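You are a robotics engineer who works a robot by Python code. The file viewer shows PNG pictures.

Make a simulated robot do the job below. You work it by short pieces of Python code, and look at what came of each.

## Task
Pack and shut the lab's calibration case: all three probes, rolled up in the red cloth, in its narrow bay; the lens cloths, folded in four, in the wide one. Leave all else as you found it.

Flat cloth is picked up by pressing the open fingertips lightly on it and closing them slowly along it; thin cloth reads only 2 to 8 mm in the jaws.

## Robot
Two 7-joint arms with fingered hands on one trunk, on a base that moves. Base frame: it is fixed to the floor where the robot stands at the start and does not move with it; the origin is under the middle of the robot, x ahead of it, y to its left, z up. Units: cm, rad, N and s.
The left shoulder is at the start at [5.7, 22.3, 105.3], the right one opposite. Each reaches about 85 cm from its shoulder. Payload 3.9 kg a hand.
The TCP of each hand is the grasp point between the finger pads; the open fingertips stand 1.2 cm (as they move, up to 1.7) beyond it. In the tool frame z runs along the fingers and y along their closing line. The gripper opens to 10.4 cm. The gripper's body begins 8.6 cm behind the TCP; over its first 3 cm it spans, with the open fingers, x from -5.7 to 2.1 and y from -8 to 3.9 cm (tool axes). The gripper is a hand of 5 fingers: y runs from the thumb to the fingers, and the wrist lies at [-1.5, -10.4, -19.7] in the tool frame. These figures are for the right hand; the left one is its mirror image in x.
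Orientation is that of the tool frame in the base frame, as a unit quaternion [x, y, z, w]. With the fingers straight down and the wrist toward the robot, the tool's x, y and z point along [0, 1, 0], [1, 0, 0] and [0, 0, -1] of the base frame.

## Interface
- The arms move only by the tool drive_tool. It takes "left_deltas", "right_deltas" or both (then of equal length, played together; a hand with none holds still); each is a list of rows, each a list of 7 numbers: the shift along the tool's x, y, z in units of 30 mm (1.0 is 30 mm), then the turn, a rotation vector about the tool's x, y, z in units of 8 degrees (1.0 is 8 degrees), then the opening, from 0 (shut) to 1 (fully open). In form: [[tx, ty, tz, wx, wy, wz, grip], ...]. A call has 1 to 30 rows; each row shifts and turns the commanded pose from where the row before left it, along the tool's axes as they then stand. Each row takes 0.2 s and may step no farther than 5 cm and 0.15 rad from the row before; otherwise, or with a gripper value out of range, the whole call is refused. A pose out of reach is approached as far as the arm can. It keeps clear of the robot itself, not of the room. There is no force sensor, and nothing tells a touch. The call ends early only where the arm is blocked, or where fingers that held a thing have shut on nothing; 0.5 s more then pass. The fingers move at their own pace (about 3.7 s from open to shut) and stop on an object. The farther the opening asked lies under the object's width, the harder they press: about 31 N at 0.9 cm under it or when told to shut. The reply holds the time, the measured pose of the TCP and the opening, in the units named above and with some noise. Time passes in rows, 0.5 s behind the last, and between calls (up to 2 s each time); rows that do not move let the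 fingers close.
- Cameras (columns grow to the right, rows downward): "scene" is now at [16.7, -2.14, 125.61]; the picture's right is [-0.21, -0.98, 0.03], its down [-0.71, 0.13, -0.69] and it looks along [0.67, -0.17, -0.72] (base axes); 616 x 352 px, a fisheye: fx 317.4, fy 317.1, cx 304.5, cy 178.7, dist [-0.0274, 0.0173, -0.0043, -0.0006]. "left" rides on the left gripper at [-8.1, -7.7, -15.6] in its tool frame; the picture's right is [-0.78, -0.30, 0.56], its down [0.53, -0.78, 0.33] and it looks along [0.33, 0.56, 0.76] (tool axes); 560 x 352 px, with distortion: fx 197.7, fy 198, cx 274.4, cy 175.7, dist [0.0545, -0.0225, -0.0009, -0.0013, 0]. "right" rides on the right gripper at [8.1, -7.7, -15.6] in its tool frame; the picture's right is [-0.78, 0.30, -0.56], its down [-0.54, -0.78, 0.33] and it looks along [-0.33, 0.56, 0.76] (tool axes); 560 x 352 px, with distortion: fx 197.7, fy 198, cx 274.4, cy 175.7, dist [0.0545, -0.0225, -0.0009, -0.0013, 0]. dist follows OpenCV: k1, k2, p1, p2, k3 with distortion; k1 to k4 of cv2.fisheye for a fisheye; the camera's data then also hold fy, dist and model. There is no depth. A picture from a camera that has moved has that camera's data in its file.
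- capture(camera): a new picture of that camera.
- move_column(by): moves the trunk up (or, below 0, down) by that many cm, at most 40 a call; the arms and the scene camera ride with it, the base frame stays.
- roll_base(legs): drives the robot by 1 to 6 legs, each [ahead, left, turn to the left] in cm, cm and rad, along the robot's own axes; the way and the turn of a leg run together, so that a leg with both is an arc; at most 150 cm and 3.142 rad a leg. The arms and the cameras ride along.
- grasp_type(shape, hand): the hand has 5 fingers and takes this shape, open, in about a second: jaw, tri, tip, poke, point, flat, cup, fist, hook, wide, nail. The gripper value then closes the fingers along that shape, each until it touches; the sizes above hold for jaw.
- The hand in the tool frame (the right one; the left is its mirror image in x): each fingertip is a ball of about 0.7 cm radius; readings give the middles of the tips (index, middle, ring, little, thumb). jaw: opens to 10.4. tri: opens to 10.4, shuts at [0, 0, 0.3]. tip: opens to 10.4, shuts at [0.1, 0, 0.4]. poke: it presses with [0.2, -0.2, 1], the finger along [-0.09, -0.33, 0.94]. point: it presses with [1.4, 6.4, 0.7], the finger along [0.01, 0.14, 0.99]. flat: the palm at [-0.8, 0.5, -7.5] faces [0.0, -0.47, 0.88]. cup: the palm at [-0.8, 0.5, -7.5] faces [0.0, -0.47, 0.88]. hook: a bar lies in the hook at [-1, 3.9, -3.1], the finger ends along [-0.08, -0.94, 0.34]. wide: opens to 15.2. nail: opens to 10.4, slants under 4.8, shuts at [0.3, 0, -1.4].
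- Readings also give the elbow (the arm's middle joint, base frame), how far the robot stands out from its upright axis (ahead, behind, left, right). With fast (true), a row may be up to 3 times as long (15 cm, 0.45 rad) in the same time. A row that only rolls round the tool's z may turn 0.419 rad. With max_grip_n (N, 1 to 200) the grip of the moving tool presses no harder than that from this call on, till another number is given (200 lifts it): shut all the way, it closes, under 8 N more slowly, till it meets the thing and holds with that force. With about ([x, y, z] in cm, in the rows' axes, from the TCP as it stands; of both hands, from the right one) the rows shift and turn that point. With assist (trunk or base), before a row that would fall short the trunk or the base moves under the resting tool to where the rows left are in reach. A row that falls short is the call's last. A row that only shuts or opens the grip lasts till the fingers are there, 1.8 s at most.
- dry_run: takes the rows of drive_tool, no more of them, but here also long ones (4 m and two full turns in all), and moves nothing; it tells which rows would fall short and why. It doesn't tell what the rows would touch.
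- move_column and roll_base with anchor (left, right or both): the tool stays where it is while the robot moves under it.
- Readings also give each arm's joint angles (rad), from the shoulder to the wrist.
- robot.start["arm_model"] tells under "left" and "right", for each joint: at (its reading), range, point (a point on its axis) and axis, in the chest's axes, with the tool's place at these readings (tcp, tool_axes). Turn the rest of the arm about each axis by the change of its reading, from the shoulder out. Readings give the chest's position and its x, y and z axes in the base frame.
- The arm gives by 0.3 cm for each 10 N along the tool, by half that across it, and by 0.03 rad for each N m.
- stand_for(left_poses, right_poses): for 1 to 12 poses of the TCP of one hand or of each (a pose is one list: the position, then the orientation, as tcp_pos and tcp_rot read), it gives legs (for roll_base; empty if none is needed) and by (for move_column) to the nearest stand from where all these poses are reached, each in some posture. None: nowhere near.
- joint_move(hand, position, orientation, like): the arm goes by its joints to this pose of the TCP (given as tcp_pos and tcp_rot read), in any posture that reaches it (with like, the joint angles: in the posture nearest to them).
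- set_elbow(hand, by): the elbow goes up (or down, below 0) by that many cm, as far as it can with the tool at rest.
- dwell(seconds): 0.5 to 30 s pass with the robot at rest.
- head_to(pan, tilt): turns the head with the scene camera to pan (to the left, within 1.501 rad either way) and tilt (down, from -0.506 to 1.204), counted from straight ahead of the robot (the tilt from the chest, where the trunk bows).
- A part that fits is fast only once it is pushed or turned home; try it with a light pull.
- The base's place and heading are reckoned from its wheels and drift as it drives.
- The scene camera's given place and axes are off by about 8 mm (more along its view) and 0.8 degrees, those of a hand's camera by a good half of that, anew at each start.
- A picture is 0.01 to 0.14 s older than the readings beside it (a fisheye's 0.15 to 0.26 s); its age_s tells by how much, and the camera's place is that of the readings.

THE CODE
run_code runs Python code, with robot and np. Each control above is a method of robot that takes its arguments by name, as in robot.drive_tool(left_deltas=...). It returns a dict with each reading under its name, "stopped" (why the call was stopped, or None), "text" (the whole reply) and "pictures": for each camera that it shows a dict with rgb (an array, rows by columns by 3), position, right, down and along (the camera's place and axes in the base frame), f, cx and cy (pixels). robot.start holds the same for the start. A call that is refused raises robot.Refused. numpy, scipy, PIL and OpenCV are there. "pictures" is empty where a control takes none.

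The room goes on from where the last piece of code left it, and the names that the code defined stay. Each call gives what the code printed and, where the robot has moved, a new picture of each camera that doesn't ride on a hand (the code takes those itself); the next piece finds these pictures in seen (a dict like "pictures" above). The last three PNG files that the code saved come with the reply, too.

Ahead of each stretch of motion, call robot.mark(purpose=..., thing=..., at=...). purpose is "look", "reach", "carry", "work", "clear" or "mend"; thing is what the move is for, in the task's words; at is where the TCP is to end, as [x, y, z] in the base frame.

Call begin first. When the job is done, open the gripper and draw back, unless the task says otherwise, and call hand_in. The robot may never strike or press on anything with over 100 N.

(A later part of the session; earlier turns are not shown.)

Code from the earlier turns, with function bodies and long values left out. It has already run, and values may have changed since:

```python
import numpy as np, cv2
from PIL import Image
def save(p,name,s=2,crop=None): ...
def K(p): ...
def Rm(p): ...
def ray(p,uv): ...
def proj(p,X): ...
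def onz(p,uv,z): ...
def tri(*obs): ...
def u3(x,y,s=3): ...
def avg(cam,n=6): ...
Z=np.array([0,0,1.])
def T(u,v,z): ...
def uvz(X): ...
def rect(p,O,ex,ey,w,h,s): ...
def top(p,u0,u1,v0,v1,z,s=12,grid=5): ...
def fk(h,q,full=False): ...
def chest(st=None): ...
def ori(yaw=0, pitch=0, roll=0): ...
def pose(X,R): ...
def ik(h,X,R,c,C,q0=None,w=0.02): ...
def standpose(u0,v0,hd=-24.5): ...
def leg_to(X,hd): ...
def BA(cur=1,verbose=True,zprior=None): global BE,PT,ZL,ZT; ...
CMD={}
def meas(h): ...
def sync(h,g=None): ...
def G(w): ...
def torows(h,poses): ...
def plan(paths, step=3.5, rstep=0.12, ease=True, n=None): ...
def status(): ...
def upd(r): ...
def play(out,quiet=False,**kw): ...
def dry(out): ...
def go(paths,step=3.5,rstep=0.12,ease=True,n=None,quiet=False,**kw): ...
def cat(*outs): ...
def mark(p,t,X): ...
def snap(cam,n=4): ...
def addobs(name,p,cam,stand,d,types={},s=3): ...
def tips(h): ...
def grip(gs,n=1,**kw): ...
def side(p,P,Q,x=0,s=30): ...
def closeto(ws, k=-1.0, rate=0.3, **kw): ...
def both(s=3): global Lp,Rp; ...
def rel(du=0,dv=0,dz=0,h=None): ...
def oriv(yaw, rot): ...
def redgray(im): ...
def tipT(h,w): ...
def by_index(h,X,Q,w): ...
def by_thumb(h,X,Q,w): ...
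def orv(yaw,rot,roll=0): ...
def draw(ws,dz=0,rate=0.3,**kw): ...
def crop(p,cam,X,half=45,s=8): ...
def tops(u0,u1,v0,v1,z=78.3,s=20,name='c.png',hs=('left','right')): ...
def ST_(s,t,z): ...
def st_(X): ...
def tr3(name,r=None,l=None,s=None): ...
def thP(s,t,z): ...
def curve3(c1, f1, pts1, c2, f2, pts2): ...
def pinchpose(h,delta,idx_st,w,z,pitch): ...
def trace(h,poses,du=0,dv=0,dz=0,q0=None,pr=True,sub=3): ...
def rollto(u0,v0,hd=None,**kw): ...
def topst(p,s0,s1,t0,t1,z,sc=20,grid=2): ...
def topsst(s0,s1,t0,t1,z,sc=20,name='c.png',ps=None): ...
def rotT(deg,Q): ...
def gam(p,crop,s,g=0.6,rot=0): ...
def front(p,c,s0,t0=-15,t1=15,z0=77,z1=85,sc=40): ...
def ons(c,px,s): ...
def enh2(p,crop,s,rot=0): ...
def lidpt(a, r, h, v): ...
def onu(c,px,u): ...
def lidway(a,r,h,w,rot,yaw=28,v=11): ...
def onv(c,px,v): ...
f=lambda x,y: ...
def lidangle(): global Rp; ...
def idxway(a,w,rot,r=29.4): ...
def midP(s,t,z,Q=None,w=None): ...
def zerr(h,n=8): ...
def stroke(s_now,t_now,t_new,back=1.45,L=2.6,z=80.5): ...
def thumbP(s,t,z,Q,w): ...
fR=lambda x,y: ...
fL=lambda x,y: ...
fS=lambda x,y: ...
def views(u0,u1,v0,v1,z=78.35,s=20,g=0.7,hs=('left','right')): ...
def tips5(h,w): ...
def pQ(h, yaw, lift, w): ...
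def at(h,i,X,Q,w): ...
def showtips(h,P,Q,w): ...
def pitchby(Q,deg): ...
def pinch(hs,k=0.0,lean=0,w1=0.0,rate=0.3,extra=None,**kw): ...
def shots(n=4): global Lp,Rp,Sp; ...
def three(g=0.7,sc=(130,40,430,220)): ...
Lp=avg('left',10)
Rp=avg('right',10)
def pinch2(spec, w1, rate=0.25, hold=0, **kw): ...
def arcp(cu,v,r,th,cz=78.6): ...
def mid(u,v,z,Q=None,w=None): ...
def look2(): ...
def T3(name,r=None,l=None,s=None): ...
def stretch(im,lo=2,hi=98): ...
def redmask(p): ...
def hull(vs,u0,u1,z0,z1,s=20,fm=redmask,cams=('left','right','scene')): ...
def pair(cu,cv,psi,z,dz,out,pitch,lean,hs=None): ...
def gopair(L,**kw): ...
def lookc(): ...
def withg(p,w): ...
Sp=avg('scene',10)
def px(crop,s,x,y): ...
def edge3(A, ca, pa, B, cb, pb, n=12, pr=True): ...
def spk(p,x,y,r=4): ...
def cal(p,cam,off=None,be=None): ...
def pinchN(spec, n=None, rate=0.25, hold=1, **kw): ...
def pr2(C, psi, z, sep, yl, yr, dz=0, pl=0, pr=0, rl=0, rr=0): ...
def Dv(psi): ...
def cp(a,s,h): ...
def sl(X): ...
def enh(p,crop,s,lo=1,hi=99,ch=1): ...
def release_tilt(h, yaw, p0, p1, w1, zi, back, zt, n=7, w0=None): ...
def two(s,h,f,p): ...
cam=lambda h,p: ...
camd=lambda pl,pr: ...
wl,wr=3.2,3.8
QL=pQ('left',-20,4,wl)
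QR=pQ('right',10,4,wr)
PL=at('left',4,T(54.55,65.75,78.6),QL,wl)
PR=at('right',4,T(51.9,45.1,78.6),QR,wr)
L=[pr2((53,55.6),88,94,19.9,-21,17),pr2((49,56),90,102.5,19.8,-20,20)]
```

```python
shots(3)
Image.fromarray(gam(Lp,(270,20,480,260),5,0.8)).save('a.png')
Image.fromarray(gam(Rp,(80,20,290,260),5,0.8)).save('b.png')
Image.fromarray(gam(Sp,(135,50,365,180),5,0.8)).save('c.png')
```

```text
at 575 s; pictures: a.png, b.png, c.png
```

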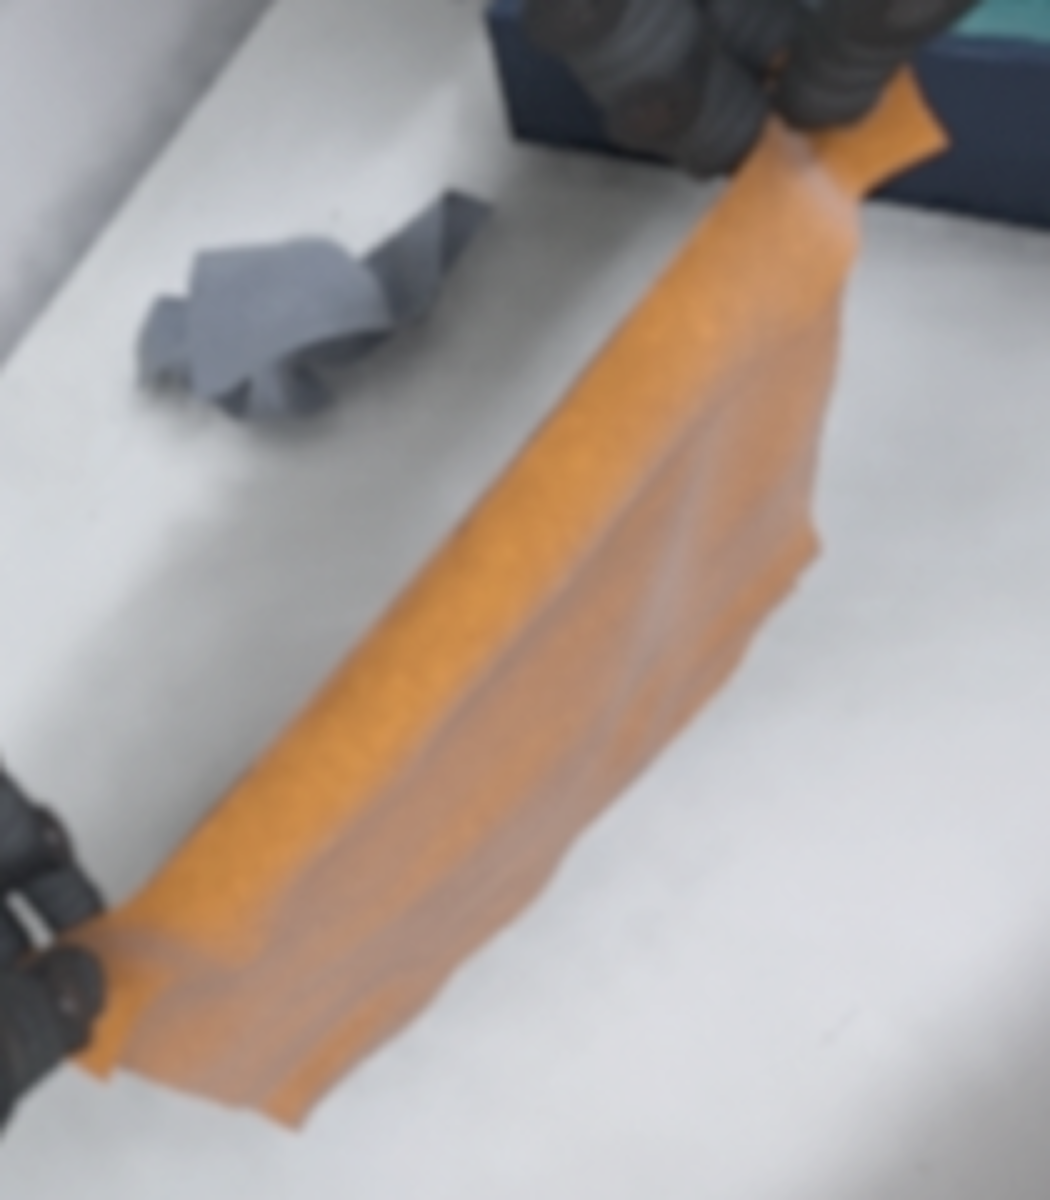

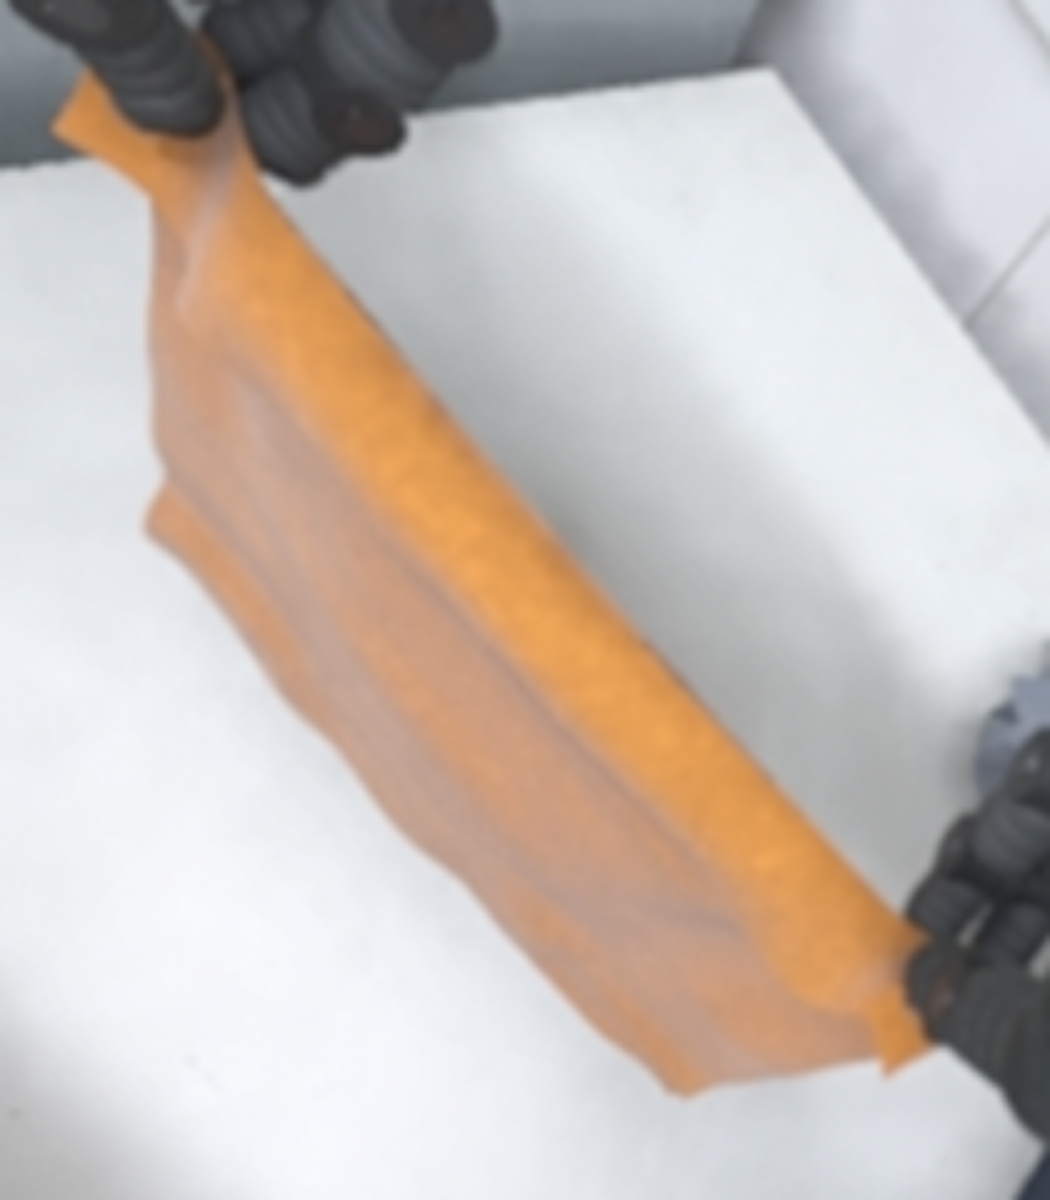

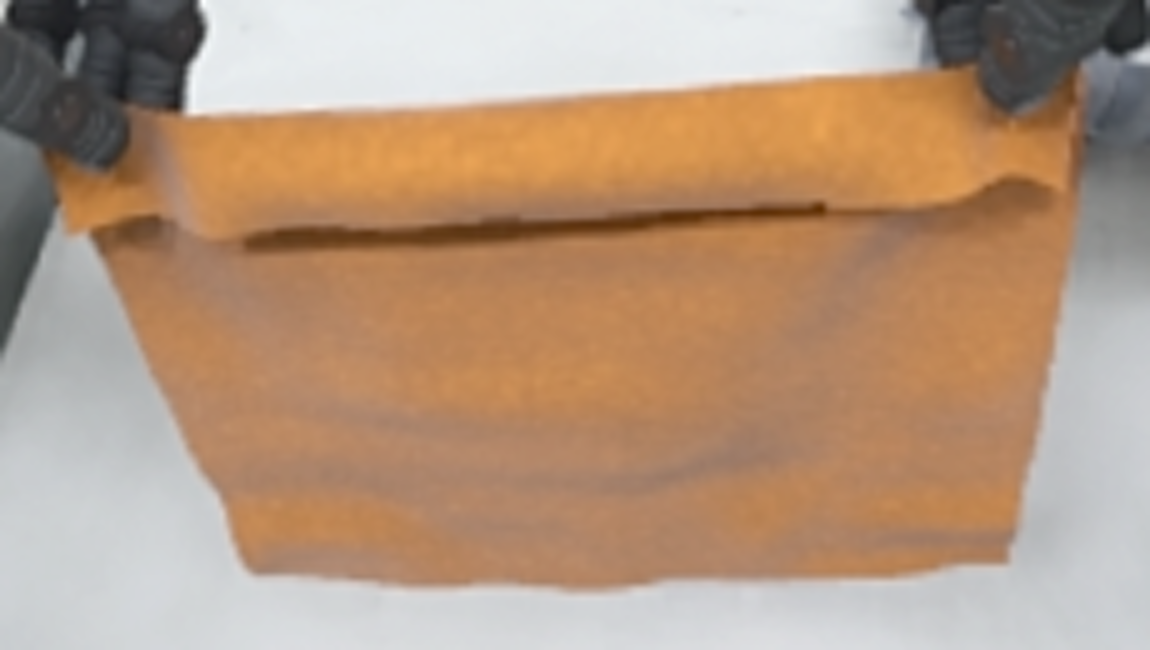

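```python
cL,cR,cS=(270,20),(80,20),(135,50)
for n,r,l,s in(('bottom left',(145,527),(297,1131),(250,573)),('bottom right',(688,1098),(822,549),(1008,562)),('top left',(52,128),(108,1081),(72,236)),('top right',(887,1077),(950,143),(1062,192))):
    T3(n,px(cR,5,*r),px(cL,5,*l),px(cS,5,*s))
T3('hem mid',px(cR,5,530,690),None,px(cS,5,590,221))
T3('ridge mid',px(cR,5,560,540),None,px(cS,5,600,93))
for h in('left','right'): print(uvz(tips(h)).round(1).tolist())
```

```text
bottom left [49.08 68.93 82.76] [1.8, 1.3, 1.3]
bottom right [48.88 44.36 83.34] [2.3, 3.4, 5.0]
top left [ 47.25  67.09 100.45] [0.7, 1.3, 1.2]
top right [ 47.08  44.91 100.28] [1.5, 1.2, 1.2]
hem mid [47.54 55.3  99.13] [1.6, 1.4]
ridge mid [ 47.09  55.21 103.82] [13.2, 10.1]
[[49.5, 65.0, 102.3], [50.3, 66.8, 102.3], [50.3, 68.5, 102.5], [51.1, 69.8, 103.8], [48.4, 66.1, 102.5]]
[[49.6, 47.0, 102.1], [50.0, 45.3, 102.1], [50.1, 43.7, 102.5], [50.8, 42.2, 103.7], [48.6, 46.2, 102.4]]
at 575 s; pictures: none, as the robot has not moved
```

```python
mark('work','orange lens cloth (fold)',T(57,46,79.5))
L=[pr2((51.5,56),90,97.8,19.7,-20,20),pr2((57.5,56),90,93.5,19.6,-20,20),pr2((63,56),90,89.8,19.6,-20,20),pr2((67,56),90,87.9,19.6,-20,20)]
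gopair(L,step=1.8)
shots(2);shots(4); views(44,74,40,74,78.35,28,0.8)
```

```text
left at [66.97 65.92 88.  ] err [-0.03  0.12  0.1 ] rot [-0.1 -0.1  0.1] w 0.68 q [ 1.66  0.81 -1.39  1.78  1.16 -1.18  0.67] elb [ 38.  94. 104.]
right at [66.95 46.15 87.92] err [-0.05 -0.05  0.02] rot [-0.2  0.2 -0.3] w 0.29 q [ 1.65  0.47 -1.39  1.68  1.02 -1.3   0.88] elb [ 45.  14. 103.]
chest [ 10.91  49.59 106.03] clock 579.2
at 579 s; pictures: scene, a.png, b.png, c.png
```

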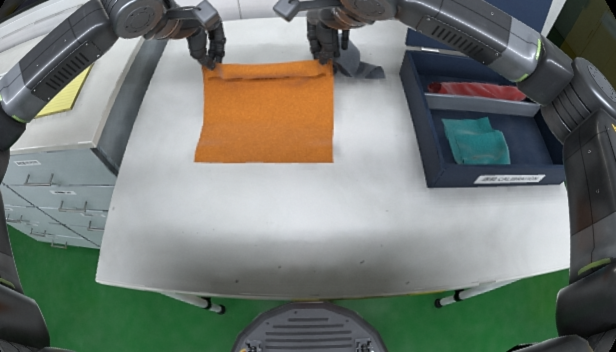

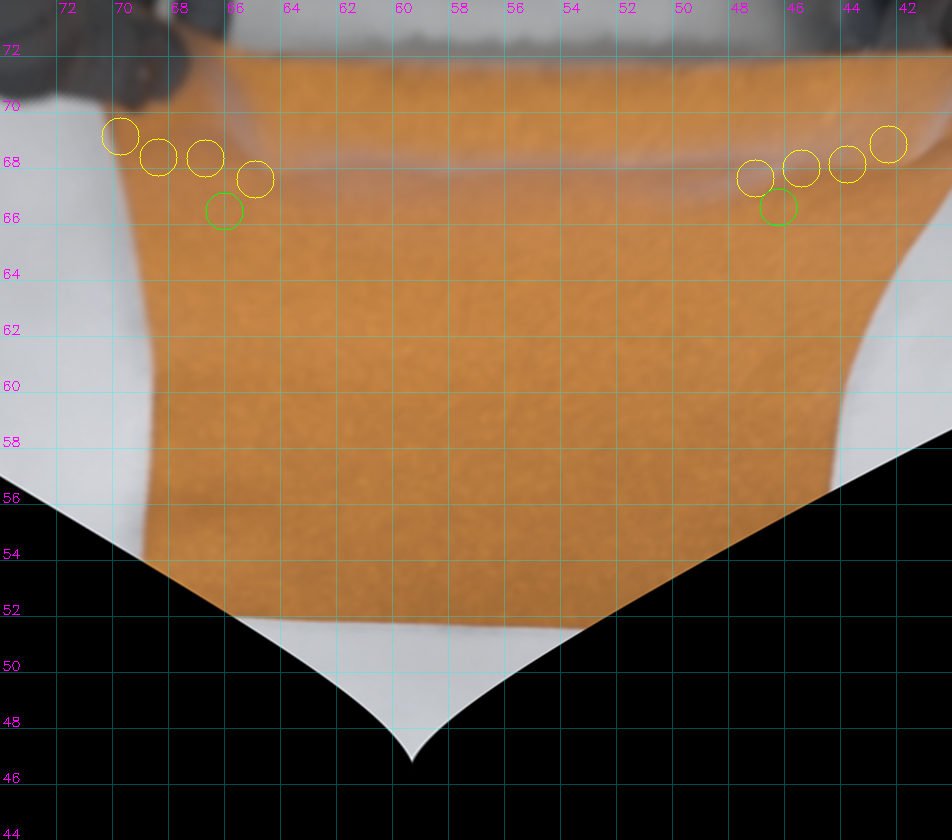

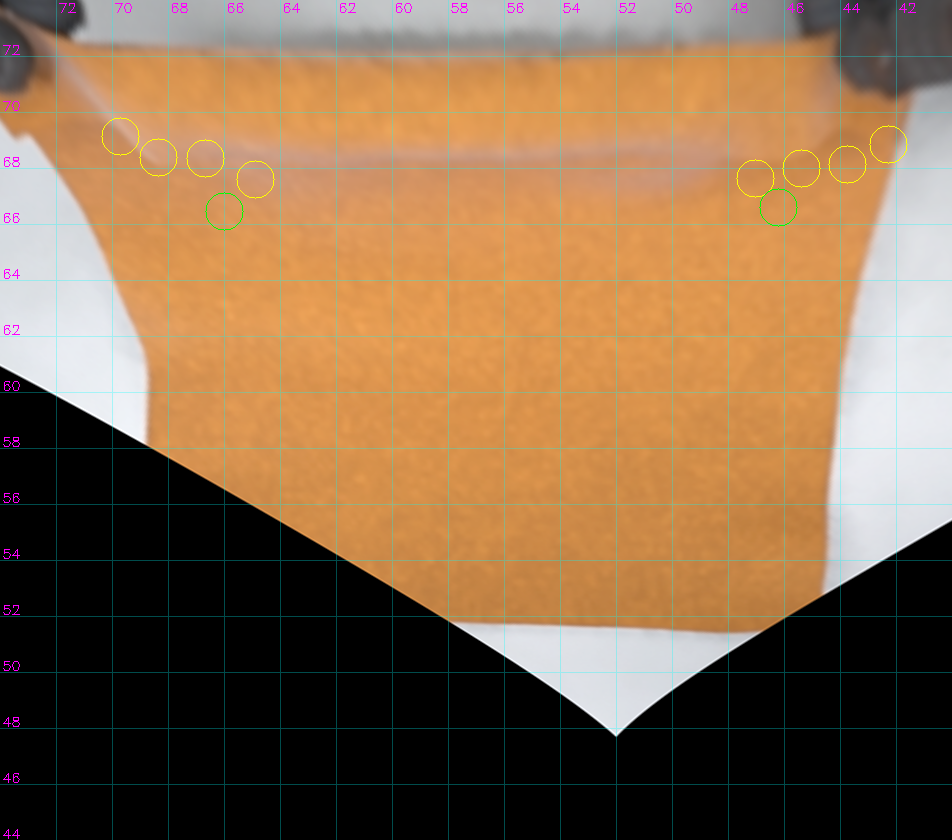

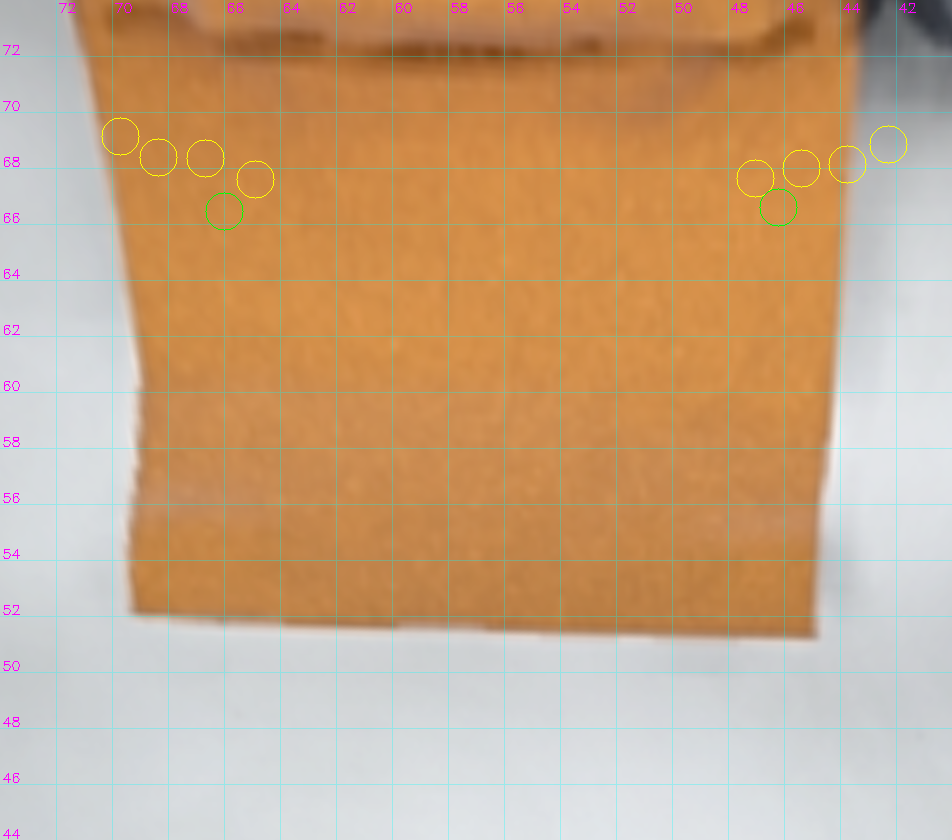

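```python
def two(s,h,f,p,yl=-24,yr=22):
    return {'left':(T(52.0+s,65.8+0.8*f,78.1+h),pitchby(pQ('left',yl,4,1.5),p),None),'right':(T(51.4+s,46.2+0.9*f,78.1+h),pitchby(pQ('right',yr,4,1.5),p),None)}
L=[two(12,8.3,0.3,-4),two(8.5,6.8,0.6,-8),two(5,5.3,1,-13),two(2.6,4.4,1,-16)]
print([camd(p['left'],p['right']) for p in L])
c_now,C_now=chest()
for h in('left','right'): print(trace(h,[(CMD[h][0],CMD[h][1])]+[p[h][:2] for p in L],pr=False))
if min(camd(p['left'],p['right']) for p in L)>6.5:
    gopair(L,step=1.4)
    shots(2);shots(4); views(46,70,40,74,78.35,28,0.8)
```

```text
[8.4, 7.5, 6.3, 5.6]
(np.float64(0.0), np.float64(0.41))
(np.float64(0.0), np.float64(0.48))
at 579 s; pictures: none, as the robot has not moved
```

```python
L=[two(12,8.3,0.3,-2),two(8.5,6.8,0.6,-5),two(5,5.3,1,-8,-25,24),two(2.6,4.4,1,-10,-25,24)]
print([camd(p['left'],p['right']) for p in L])
if min(camd(p['left'],p['right']) for p in L)>6.5:
    gopair(L,step=1.4)
    shots(2);shots(4); views(46,70,40,74,78.35,28,0.8)
```

```text
[8.9, 8.2, 7.9, 7.5]
left at [54.59 66.77 82.63] err [-0.01  0.17  0.13] rot [0.1 0.2 0. ] w 0.68 q [ 1.59  0.97 -1.46  2.18  1.07 -1.29  0.81] elb [ 35.  98. 103.]
right at [53.97 47.15 82.51] err [-0.03  0.05  0.01] rot [ 0.1  0.  -0.1] w 0.29 q [ 1.58  0.49 -1.47  2.06  0.96 -1.49  1.13] elb [ 44.  14. 101.]
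chest [ 10.86  49.6  105.98] clock 582.3
at 582 s; pictures: scene, a.png, b.png, c.png
```

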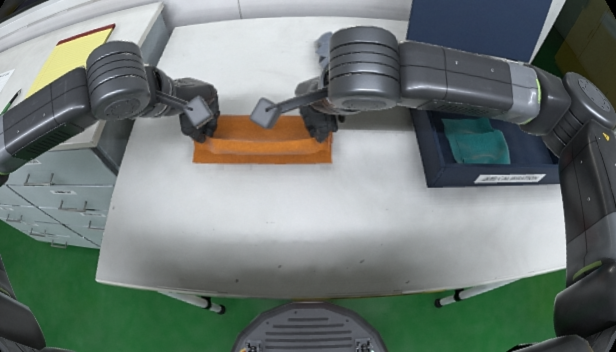

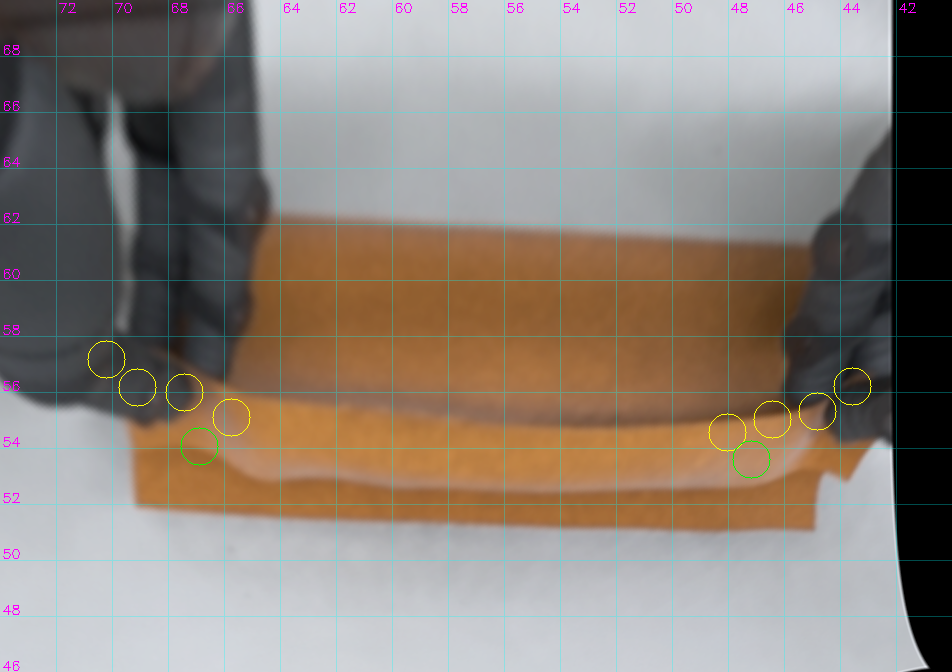

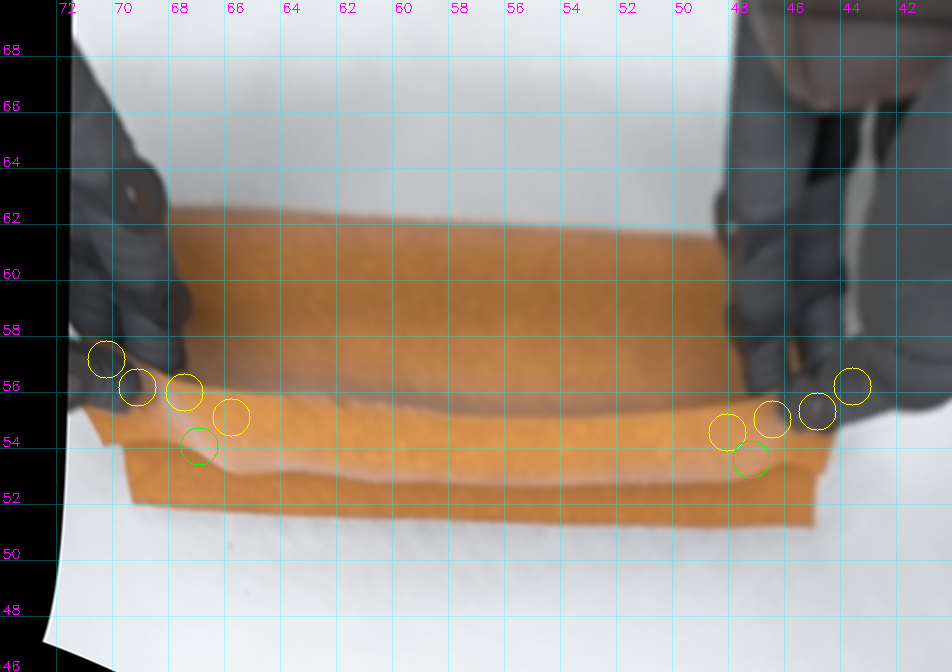

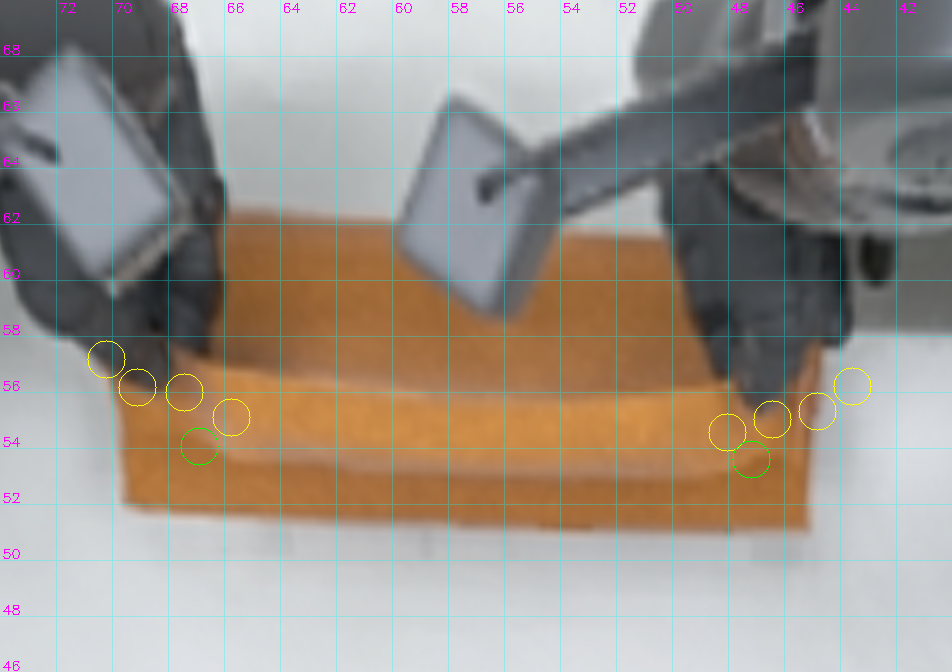

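```python
L=[two(1.9,3.7,1,-10,-24,23),two(2.3,3.0,1,-9,-23,22),two(3.4,2.1,1,-7,-22,21),two(4.4,1.35,1,-5,-21,20)]
print([camd(p['left'],p['right']) for p in L]); showtips('left',*L[-1]['left'][:2],0.6); showtips('right',*L[-1]['right'][:2],0.3)
gopair(L,step=0.7)
shots(2);shots(4); views(46,70,40,74,78.35,28,0.8)
```

```text
[7.1, 7.1, 7.2, 7.3]
left [56.4  66.6  79.45] [[57.1, 65.7, 79.0], [57.7, 67.3, 79.1], [58.4, 68.8, 79.6], [59.1, 70.0, 80.9], [55.4, 67.0, 79.2]]
right [55.8  47.1  79.45] [[56.4, 47.9, 79.0], [57.0, 46.3, 79.1], [57.6, 44.8, 79.6], [58.3, 43.6, 80.9], [54.9, 46.8, 79.2]]
left at [56.4  66.7  79.56] err [-0.    0.1   0.11] rot [ 0.1 -0.   0.2] w 0.68 q [ 1.49  0.96 -1.49  2.17  0.87 -1.21  0.92] elb [ 34.  98. 101.]
right at [55.8  47.06 79.58] err [ 0.   -0.04  0.13] rot [-0.2 -0.1 -0.2] w 0.29 q [ 1.51  0.49 -1.52  2.05  0.77 -1.45  1.21] elb [44. 14. 99.]
chest [ 10.83  49.6  105.99] clock 584.3
at 584 s; pictures: scene, a.png, b.png, c.png
```

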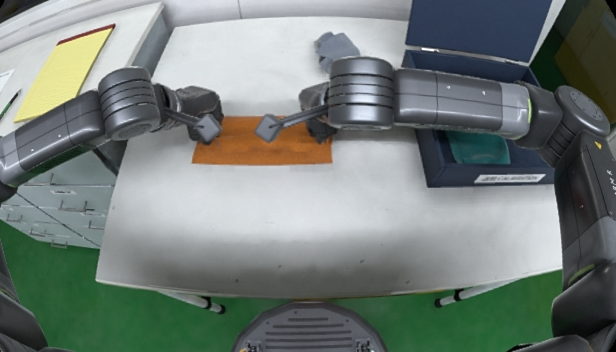

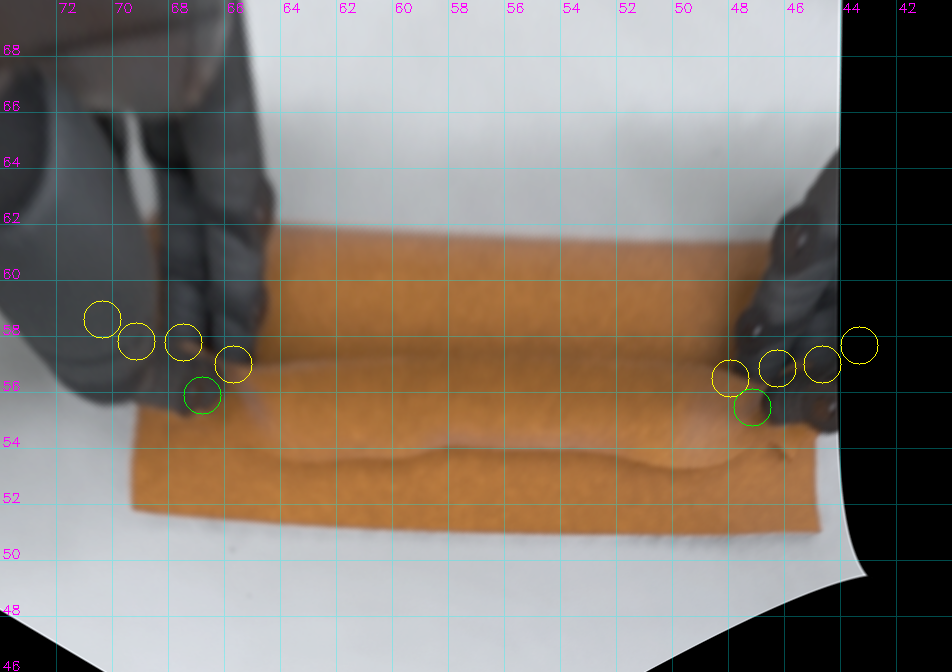

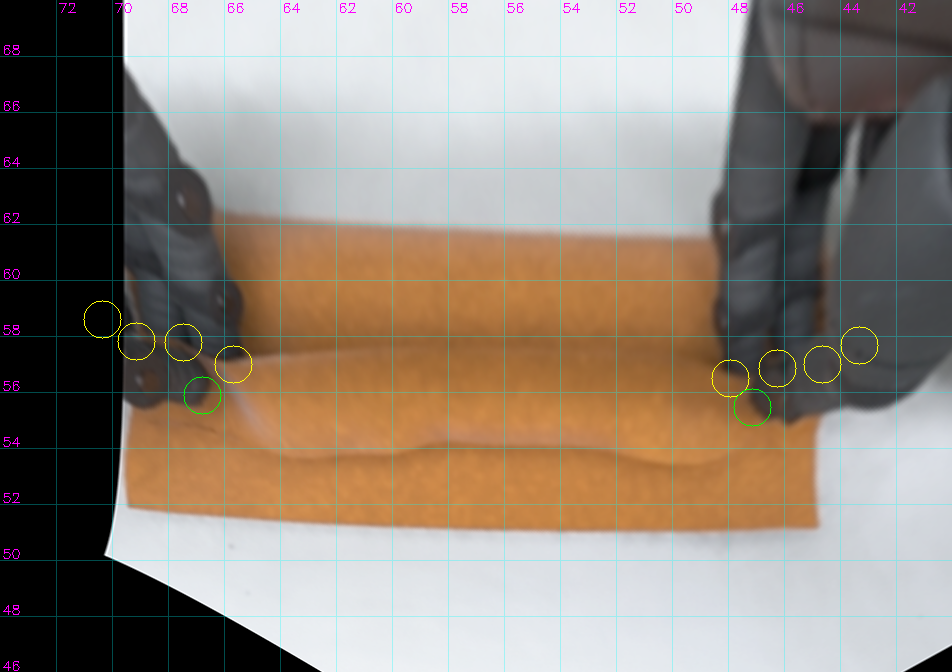

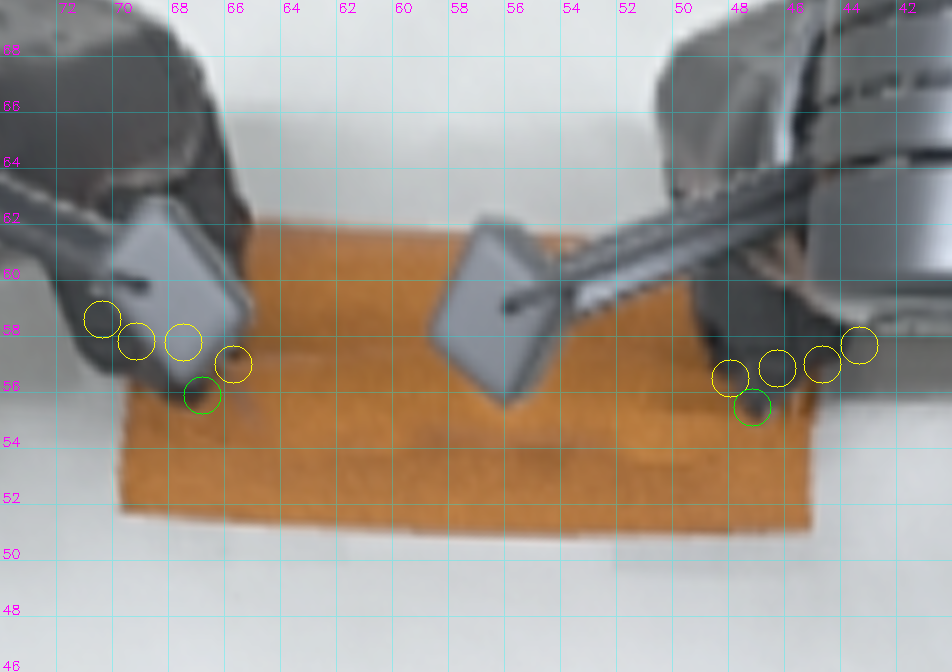

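```python
shots(10)
Image.fromarray(gam(Lp,(250,0,480,290),4,0.7)).save('a.png')
Image.fromarray(gam(Rp,(80,0,310,290),4,0.7)).save('b.png')
Image.fromarray(gam(Sp,(185,105,345,175),7,0.7)).save('c.png')
```

```text
at 584 s; pictures: a.png, b.png, c.png
```

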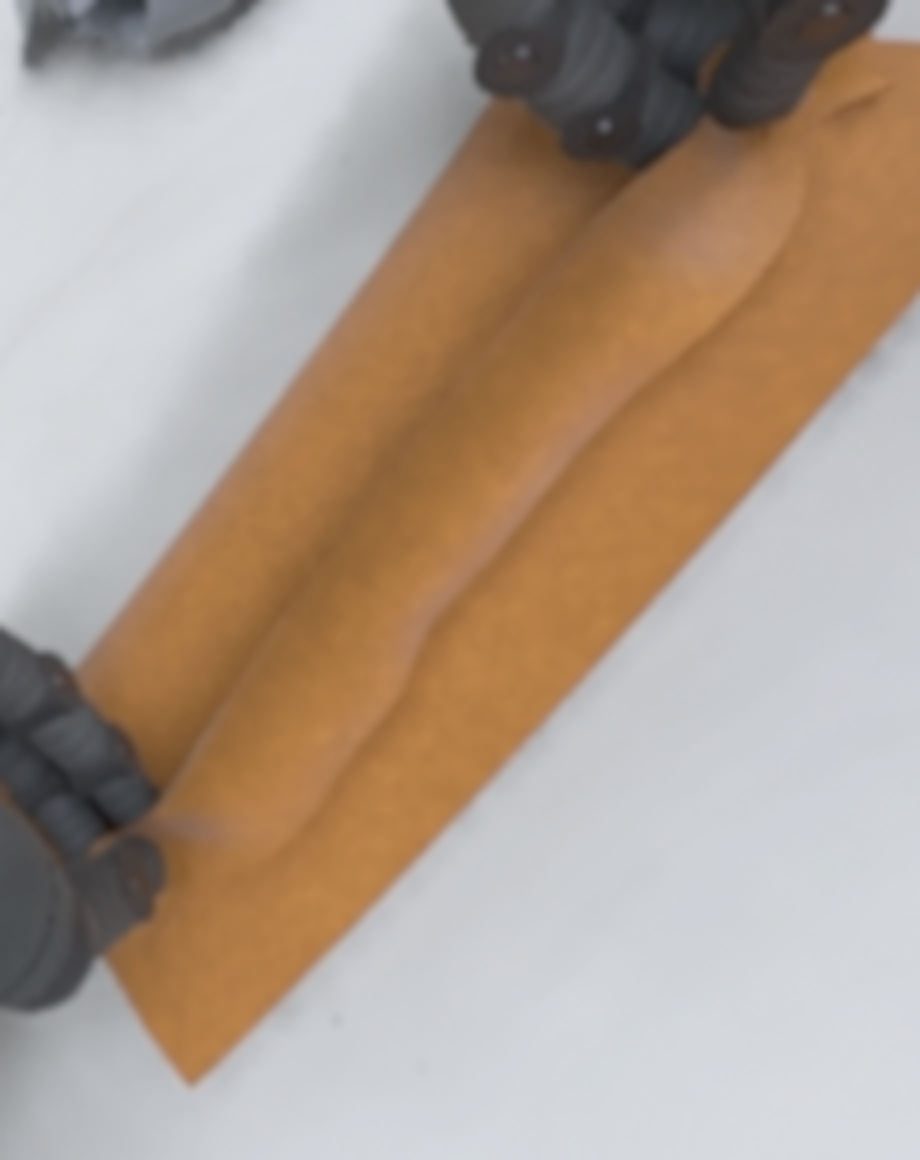

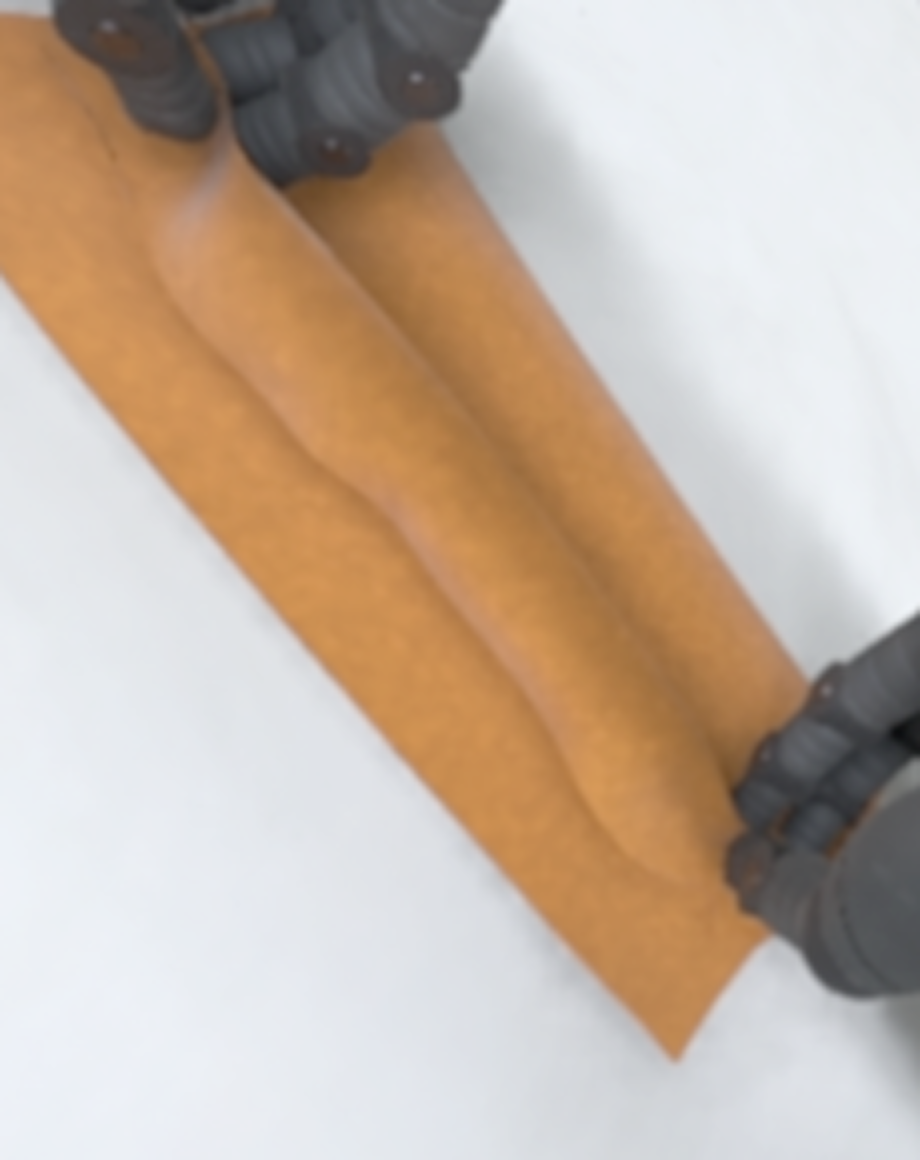

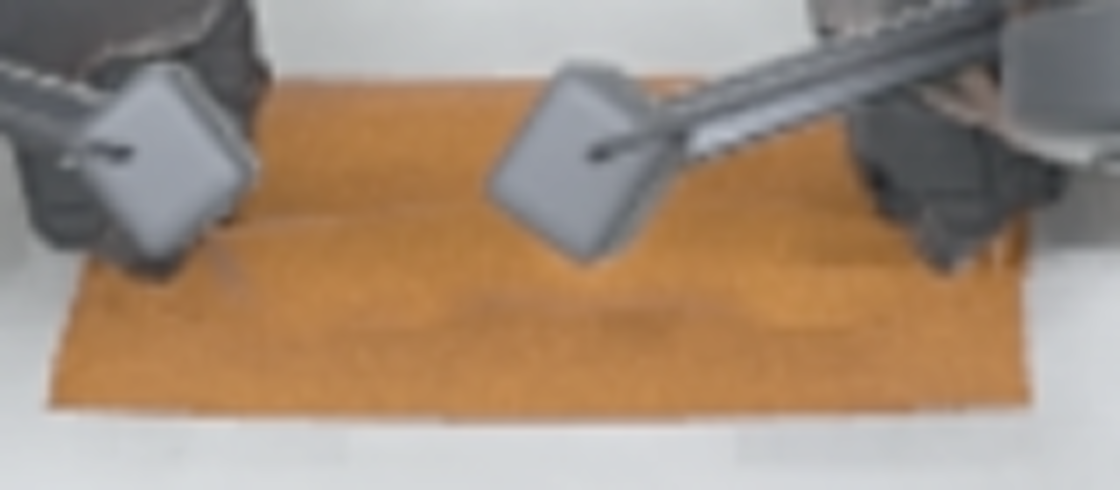

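```python
out={'left':[],'right':[]}; n=9
for h,w0,w1,yaw in(('left',0.6,3.4,-21),('right',0.4,3.3,20)):
    P,R,g=CMD[h]; X=P+R@tips5(h,w0)[0]; X[2]=78.85
    for i in range(1,n+1):
        w=w0+0.15+(w1-w0-0.15)*i/n; Qq=pitchby(pQ(h,yaw,4,w),-np.degrees(0.17/(w+1.5)))
        out[h].append((at(h,0,X,Qq,w),Qq,G(w)))
    out[h].append(out[h][-1]); showtips(h,out[h][-1][0],out[h][-1][1],w1)
play(out)
shots(2);shots(4); views(46,70,40,74,78.35,28,0.8); print(uvz(tips('left')).round(2),uvz(tips('right')).round(2))
```

```text
left [55.08 67.11 79.29] [[57.1, 65.7, 78.8], [57.7, 67.3, 79.0], [58.3, 68.8, 79.4], [59.1, 70.0, 80.8], [52.8, 68.0, 79.0]]
right [54.43 46.6  79.29] [[56.4, 47.9, 78.8], [57.0, 46.3, 79.0], [57.6, 44.8, 79.4], [58.3, 43.6, 80.8], [52.1, 45.8, 79.0]]
left at [55.06 67.19 79.44] err [-0.02  0.09  0.15] rot [ 0.1 -0.1  0.1] w 3.59 q [ 1.47  1.02 -1.49  2.24  0.81 -1.19  0.95] elb [ 33.  99. 100.]
right at [54.4  46.68 79.47] err [-0.03  0.08  0.18] rot [-0.1  0.4  0.1] w 3.19 q [ 1.52  0.52 -1.54  2.12  0.74 -1.46  1.25] elb [43. 13. 99.]
chest [ 10.85  49.6  105.89] clock 586.8
[[57.33 65.78 79.01]
 [57.66 67.4  79.14]
 [58.3  68.97 79.65]
 [58.97 70.19 80.9 ]
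 [52.74 68.09 79.15]] [[56.12 47.92 78.96]
 [56.7  46.37 79.15]
 [57.06 44.71 79.63]
 [57.76 43.51 80.93]
 [52.25 45.89 79.22]]
at 587 s; pictures: scene, a.png, b.png, c.png
```

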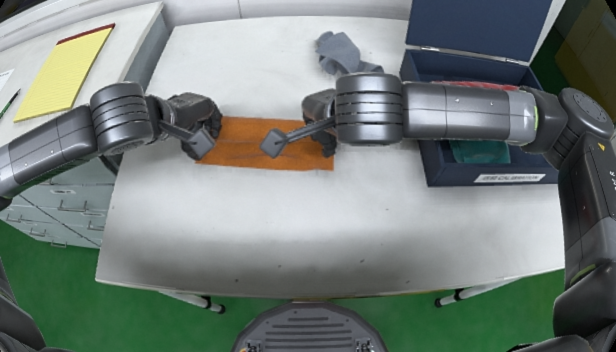

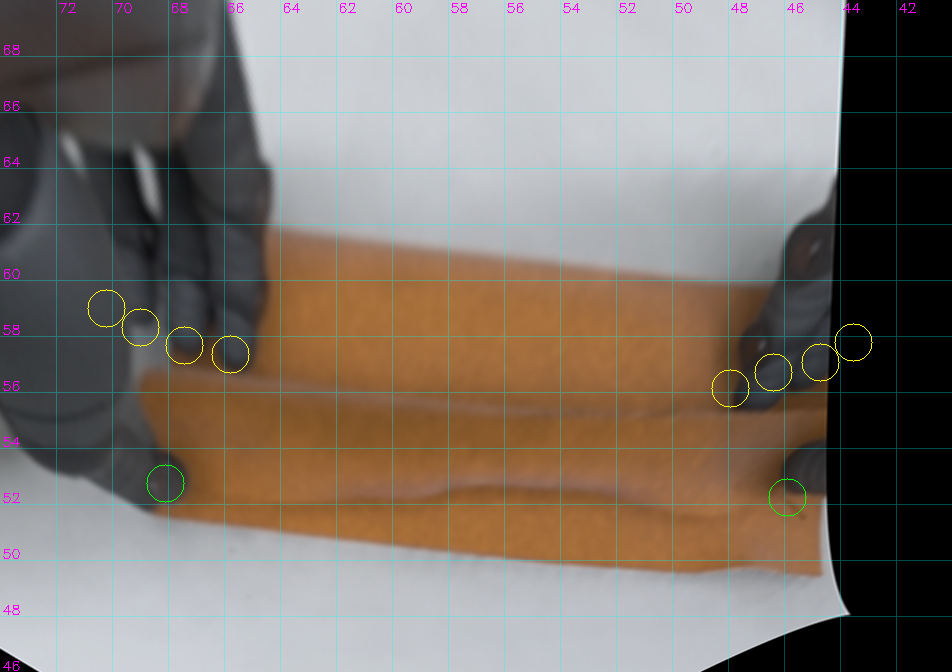

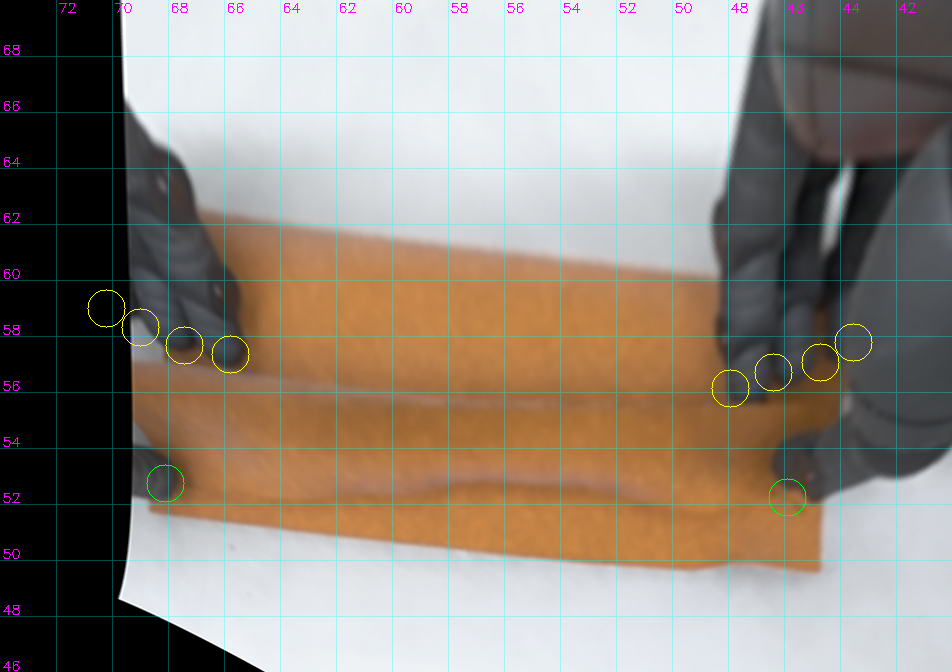

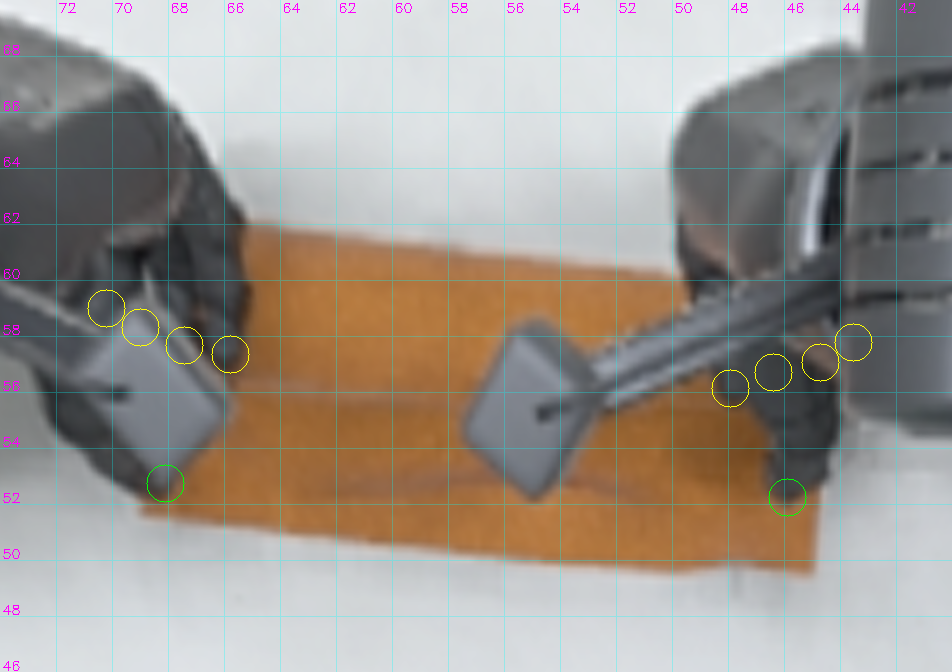

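```python
out={'left':[],'right':[]}; n=9
for h,w0,w1,yaw,zf in(('left',3.4,7.2,-19,79.08),('right',3.3,6.4,17,79.08)):
    P,R,g=CMD[h]; X=P+R@tips5(h,w0)[4]; X[2]=78.9
    y0=-21 if h=='left' else 20
    for i in range(1,n+1):
        w=w0+(w1-w0)*i/n; Qq=pitchby(pQ(h,y0+(yaw-y0)*i/n,3,w),np.degrees((zf-78.9)/(w+1.5)))
        out[h].append((at(h,4,X,Qq,w),Qq,G(w)))
    out[h].append(out[h][-1]); showtips(h,out[h][-1][0],out[h][-1][1],w1)
print([camd(a,b) for a,b in zip(out['left'],out['right'])])
if min(camd(a,b) for a,b in zip(out['left'],out['right']))>6.0:
    play(out)
    shots(2);shots(4); views(46,70,40,74,78.35,28,0.8); print(uvz(tips('left')).round(2),uvz(tips('right')).round(2))
```

```text
left [56.89 66.57 79.35] [[60.8, 64.6, 79.1], [61.4, 66.2, 79.2], [61.9, 67.7, 79.6], [62.5, 69.0, 80.9], [52.8, 68.0, 78.9]]
right [55.93 46.93 79.35] [[59.5, 48.6, 79.1], [60.0, 47.0, 79.2], [60.5, 45.5, 79.6], [61.1, 44.2, 80.9], [52.1, 45.8, 78.9]]
[9.7, 9.5, 9.2, 9.0, 8.7, 8.5, 8.3, 8.1, 7.9, 7.9]
left at [56.86 66.64 79.48] err [-0.04  0.07  0.13] rot [-0.3 -0.2  0.1] w 7.11 q [ 1.47  0.99 -1.5   2.2   0.77 -1.15  0.99] elb [ 33.  98. 100.]
right at [55.84 46.93 79.55] err [-0.09  0.    0.2 ] rot [-0.1  0.3  0.1] w 6.7 q [ 1.5   0.51 -1.53  2.09  0.68 -1.45  1.29] elb [43. 13. 98.]
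chest [ 10.82  49.59 105.89] clock 589.7
[[60.75 64.74 79.27]
 [61.29 66.29 79.27]
 [61.93 67.83 79.79]
 [62.37 69.22 81.26]
 [52.76 68.12 79.03]] [[59.42 48.74 79.3 ]
 [59.9  47.02 79.33]
 [60.35 45.44 79.78]
 [61.   44.16 81.18]
 [51.65 45.6  79.08]]
at 590 s; pictures: scene, a.png, b.png, c.png
```

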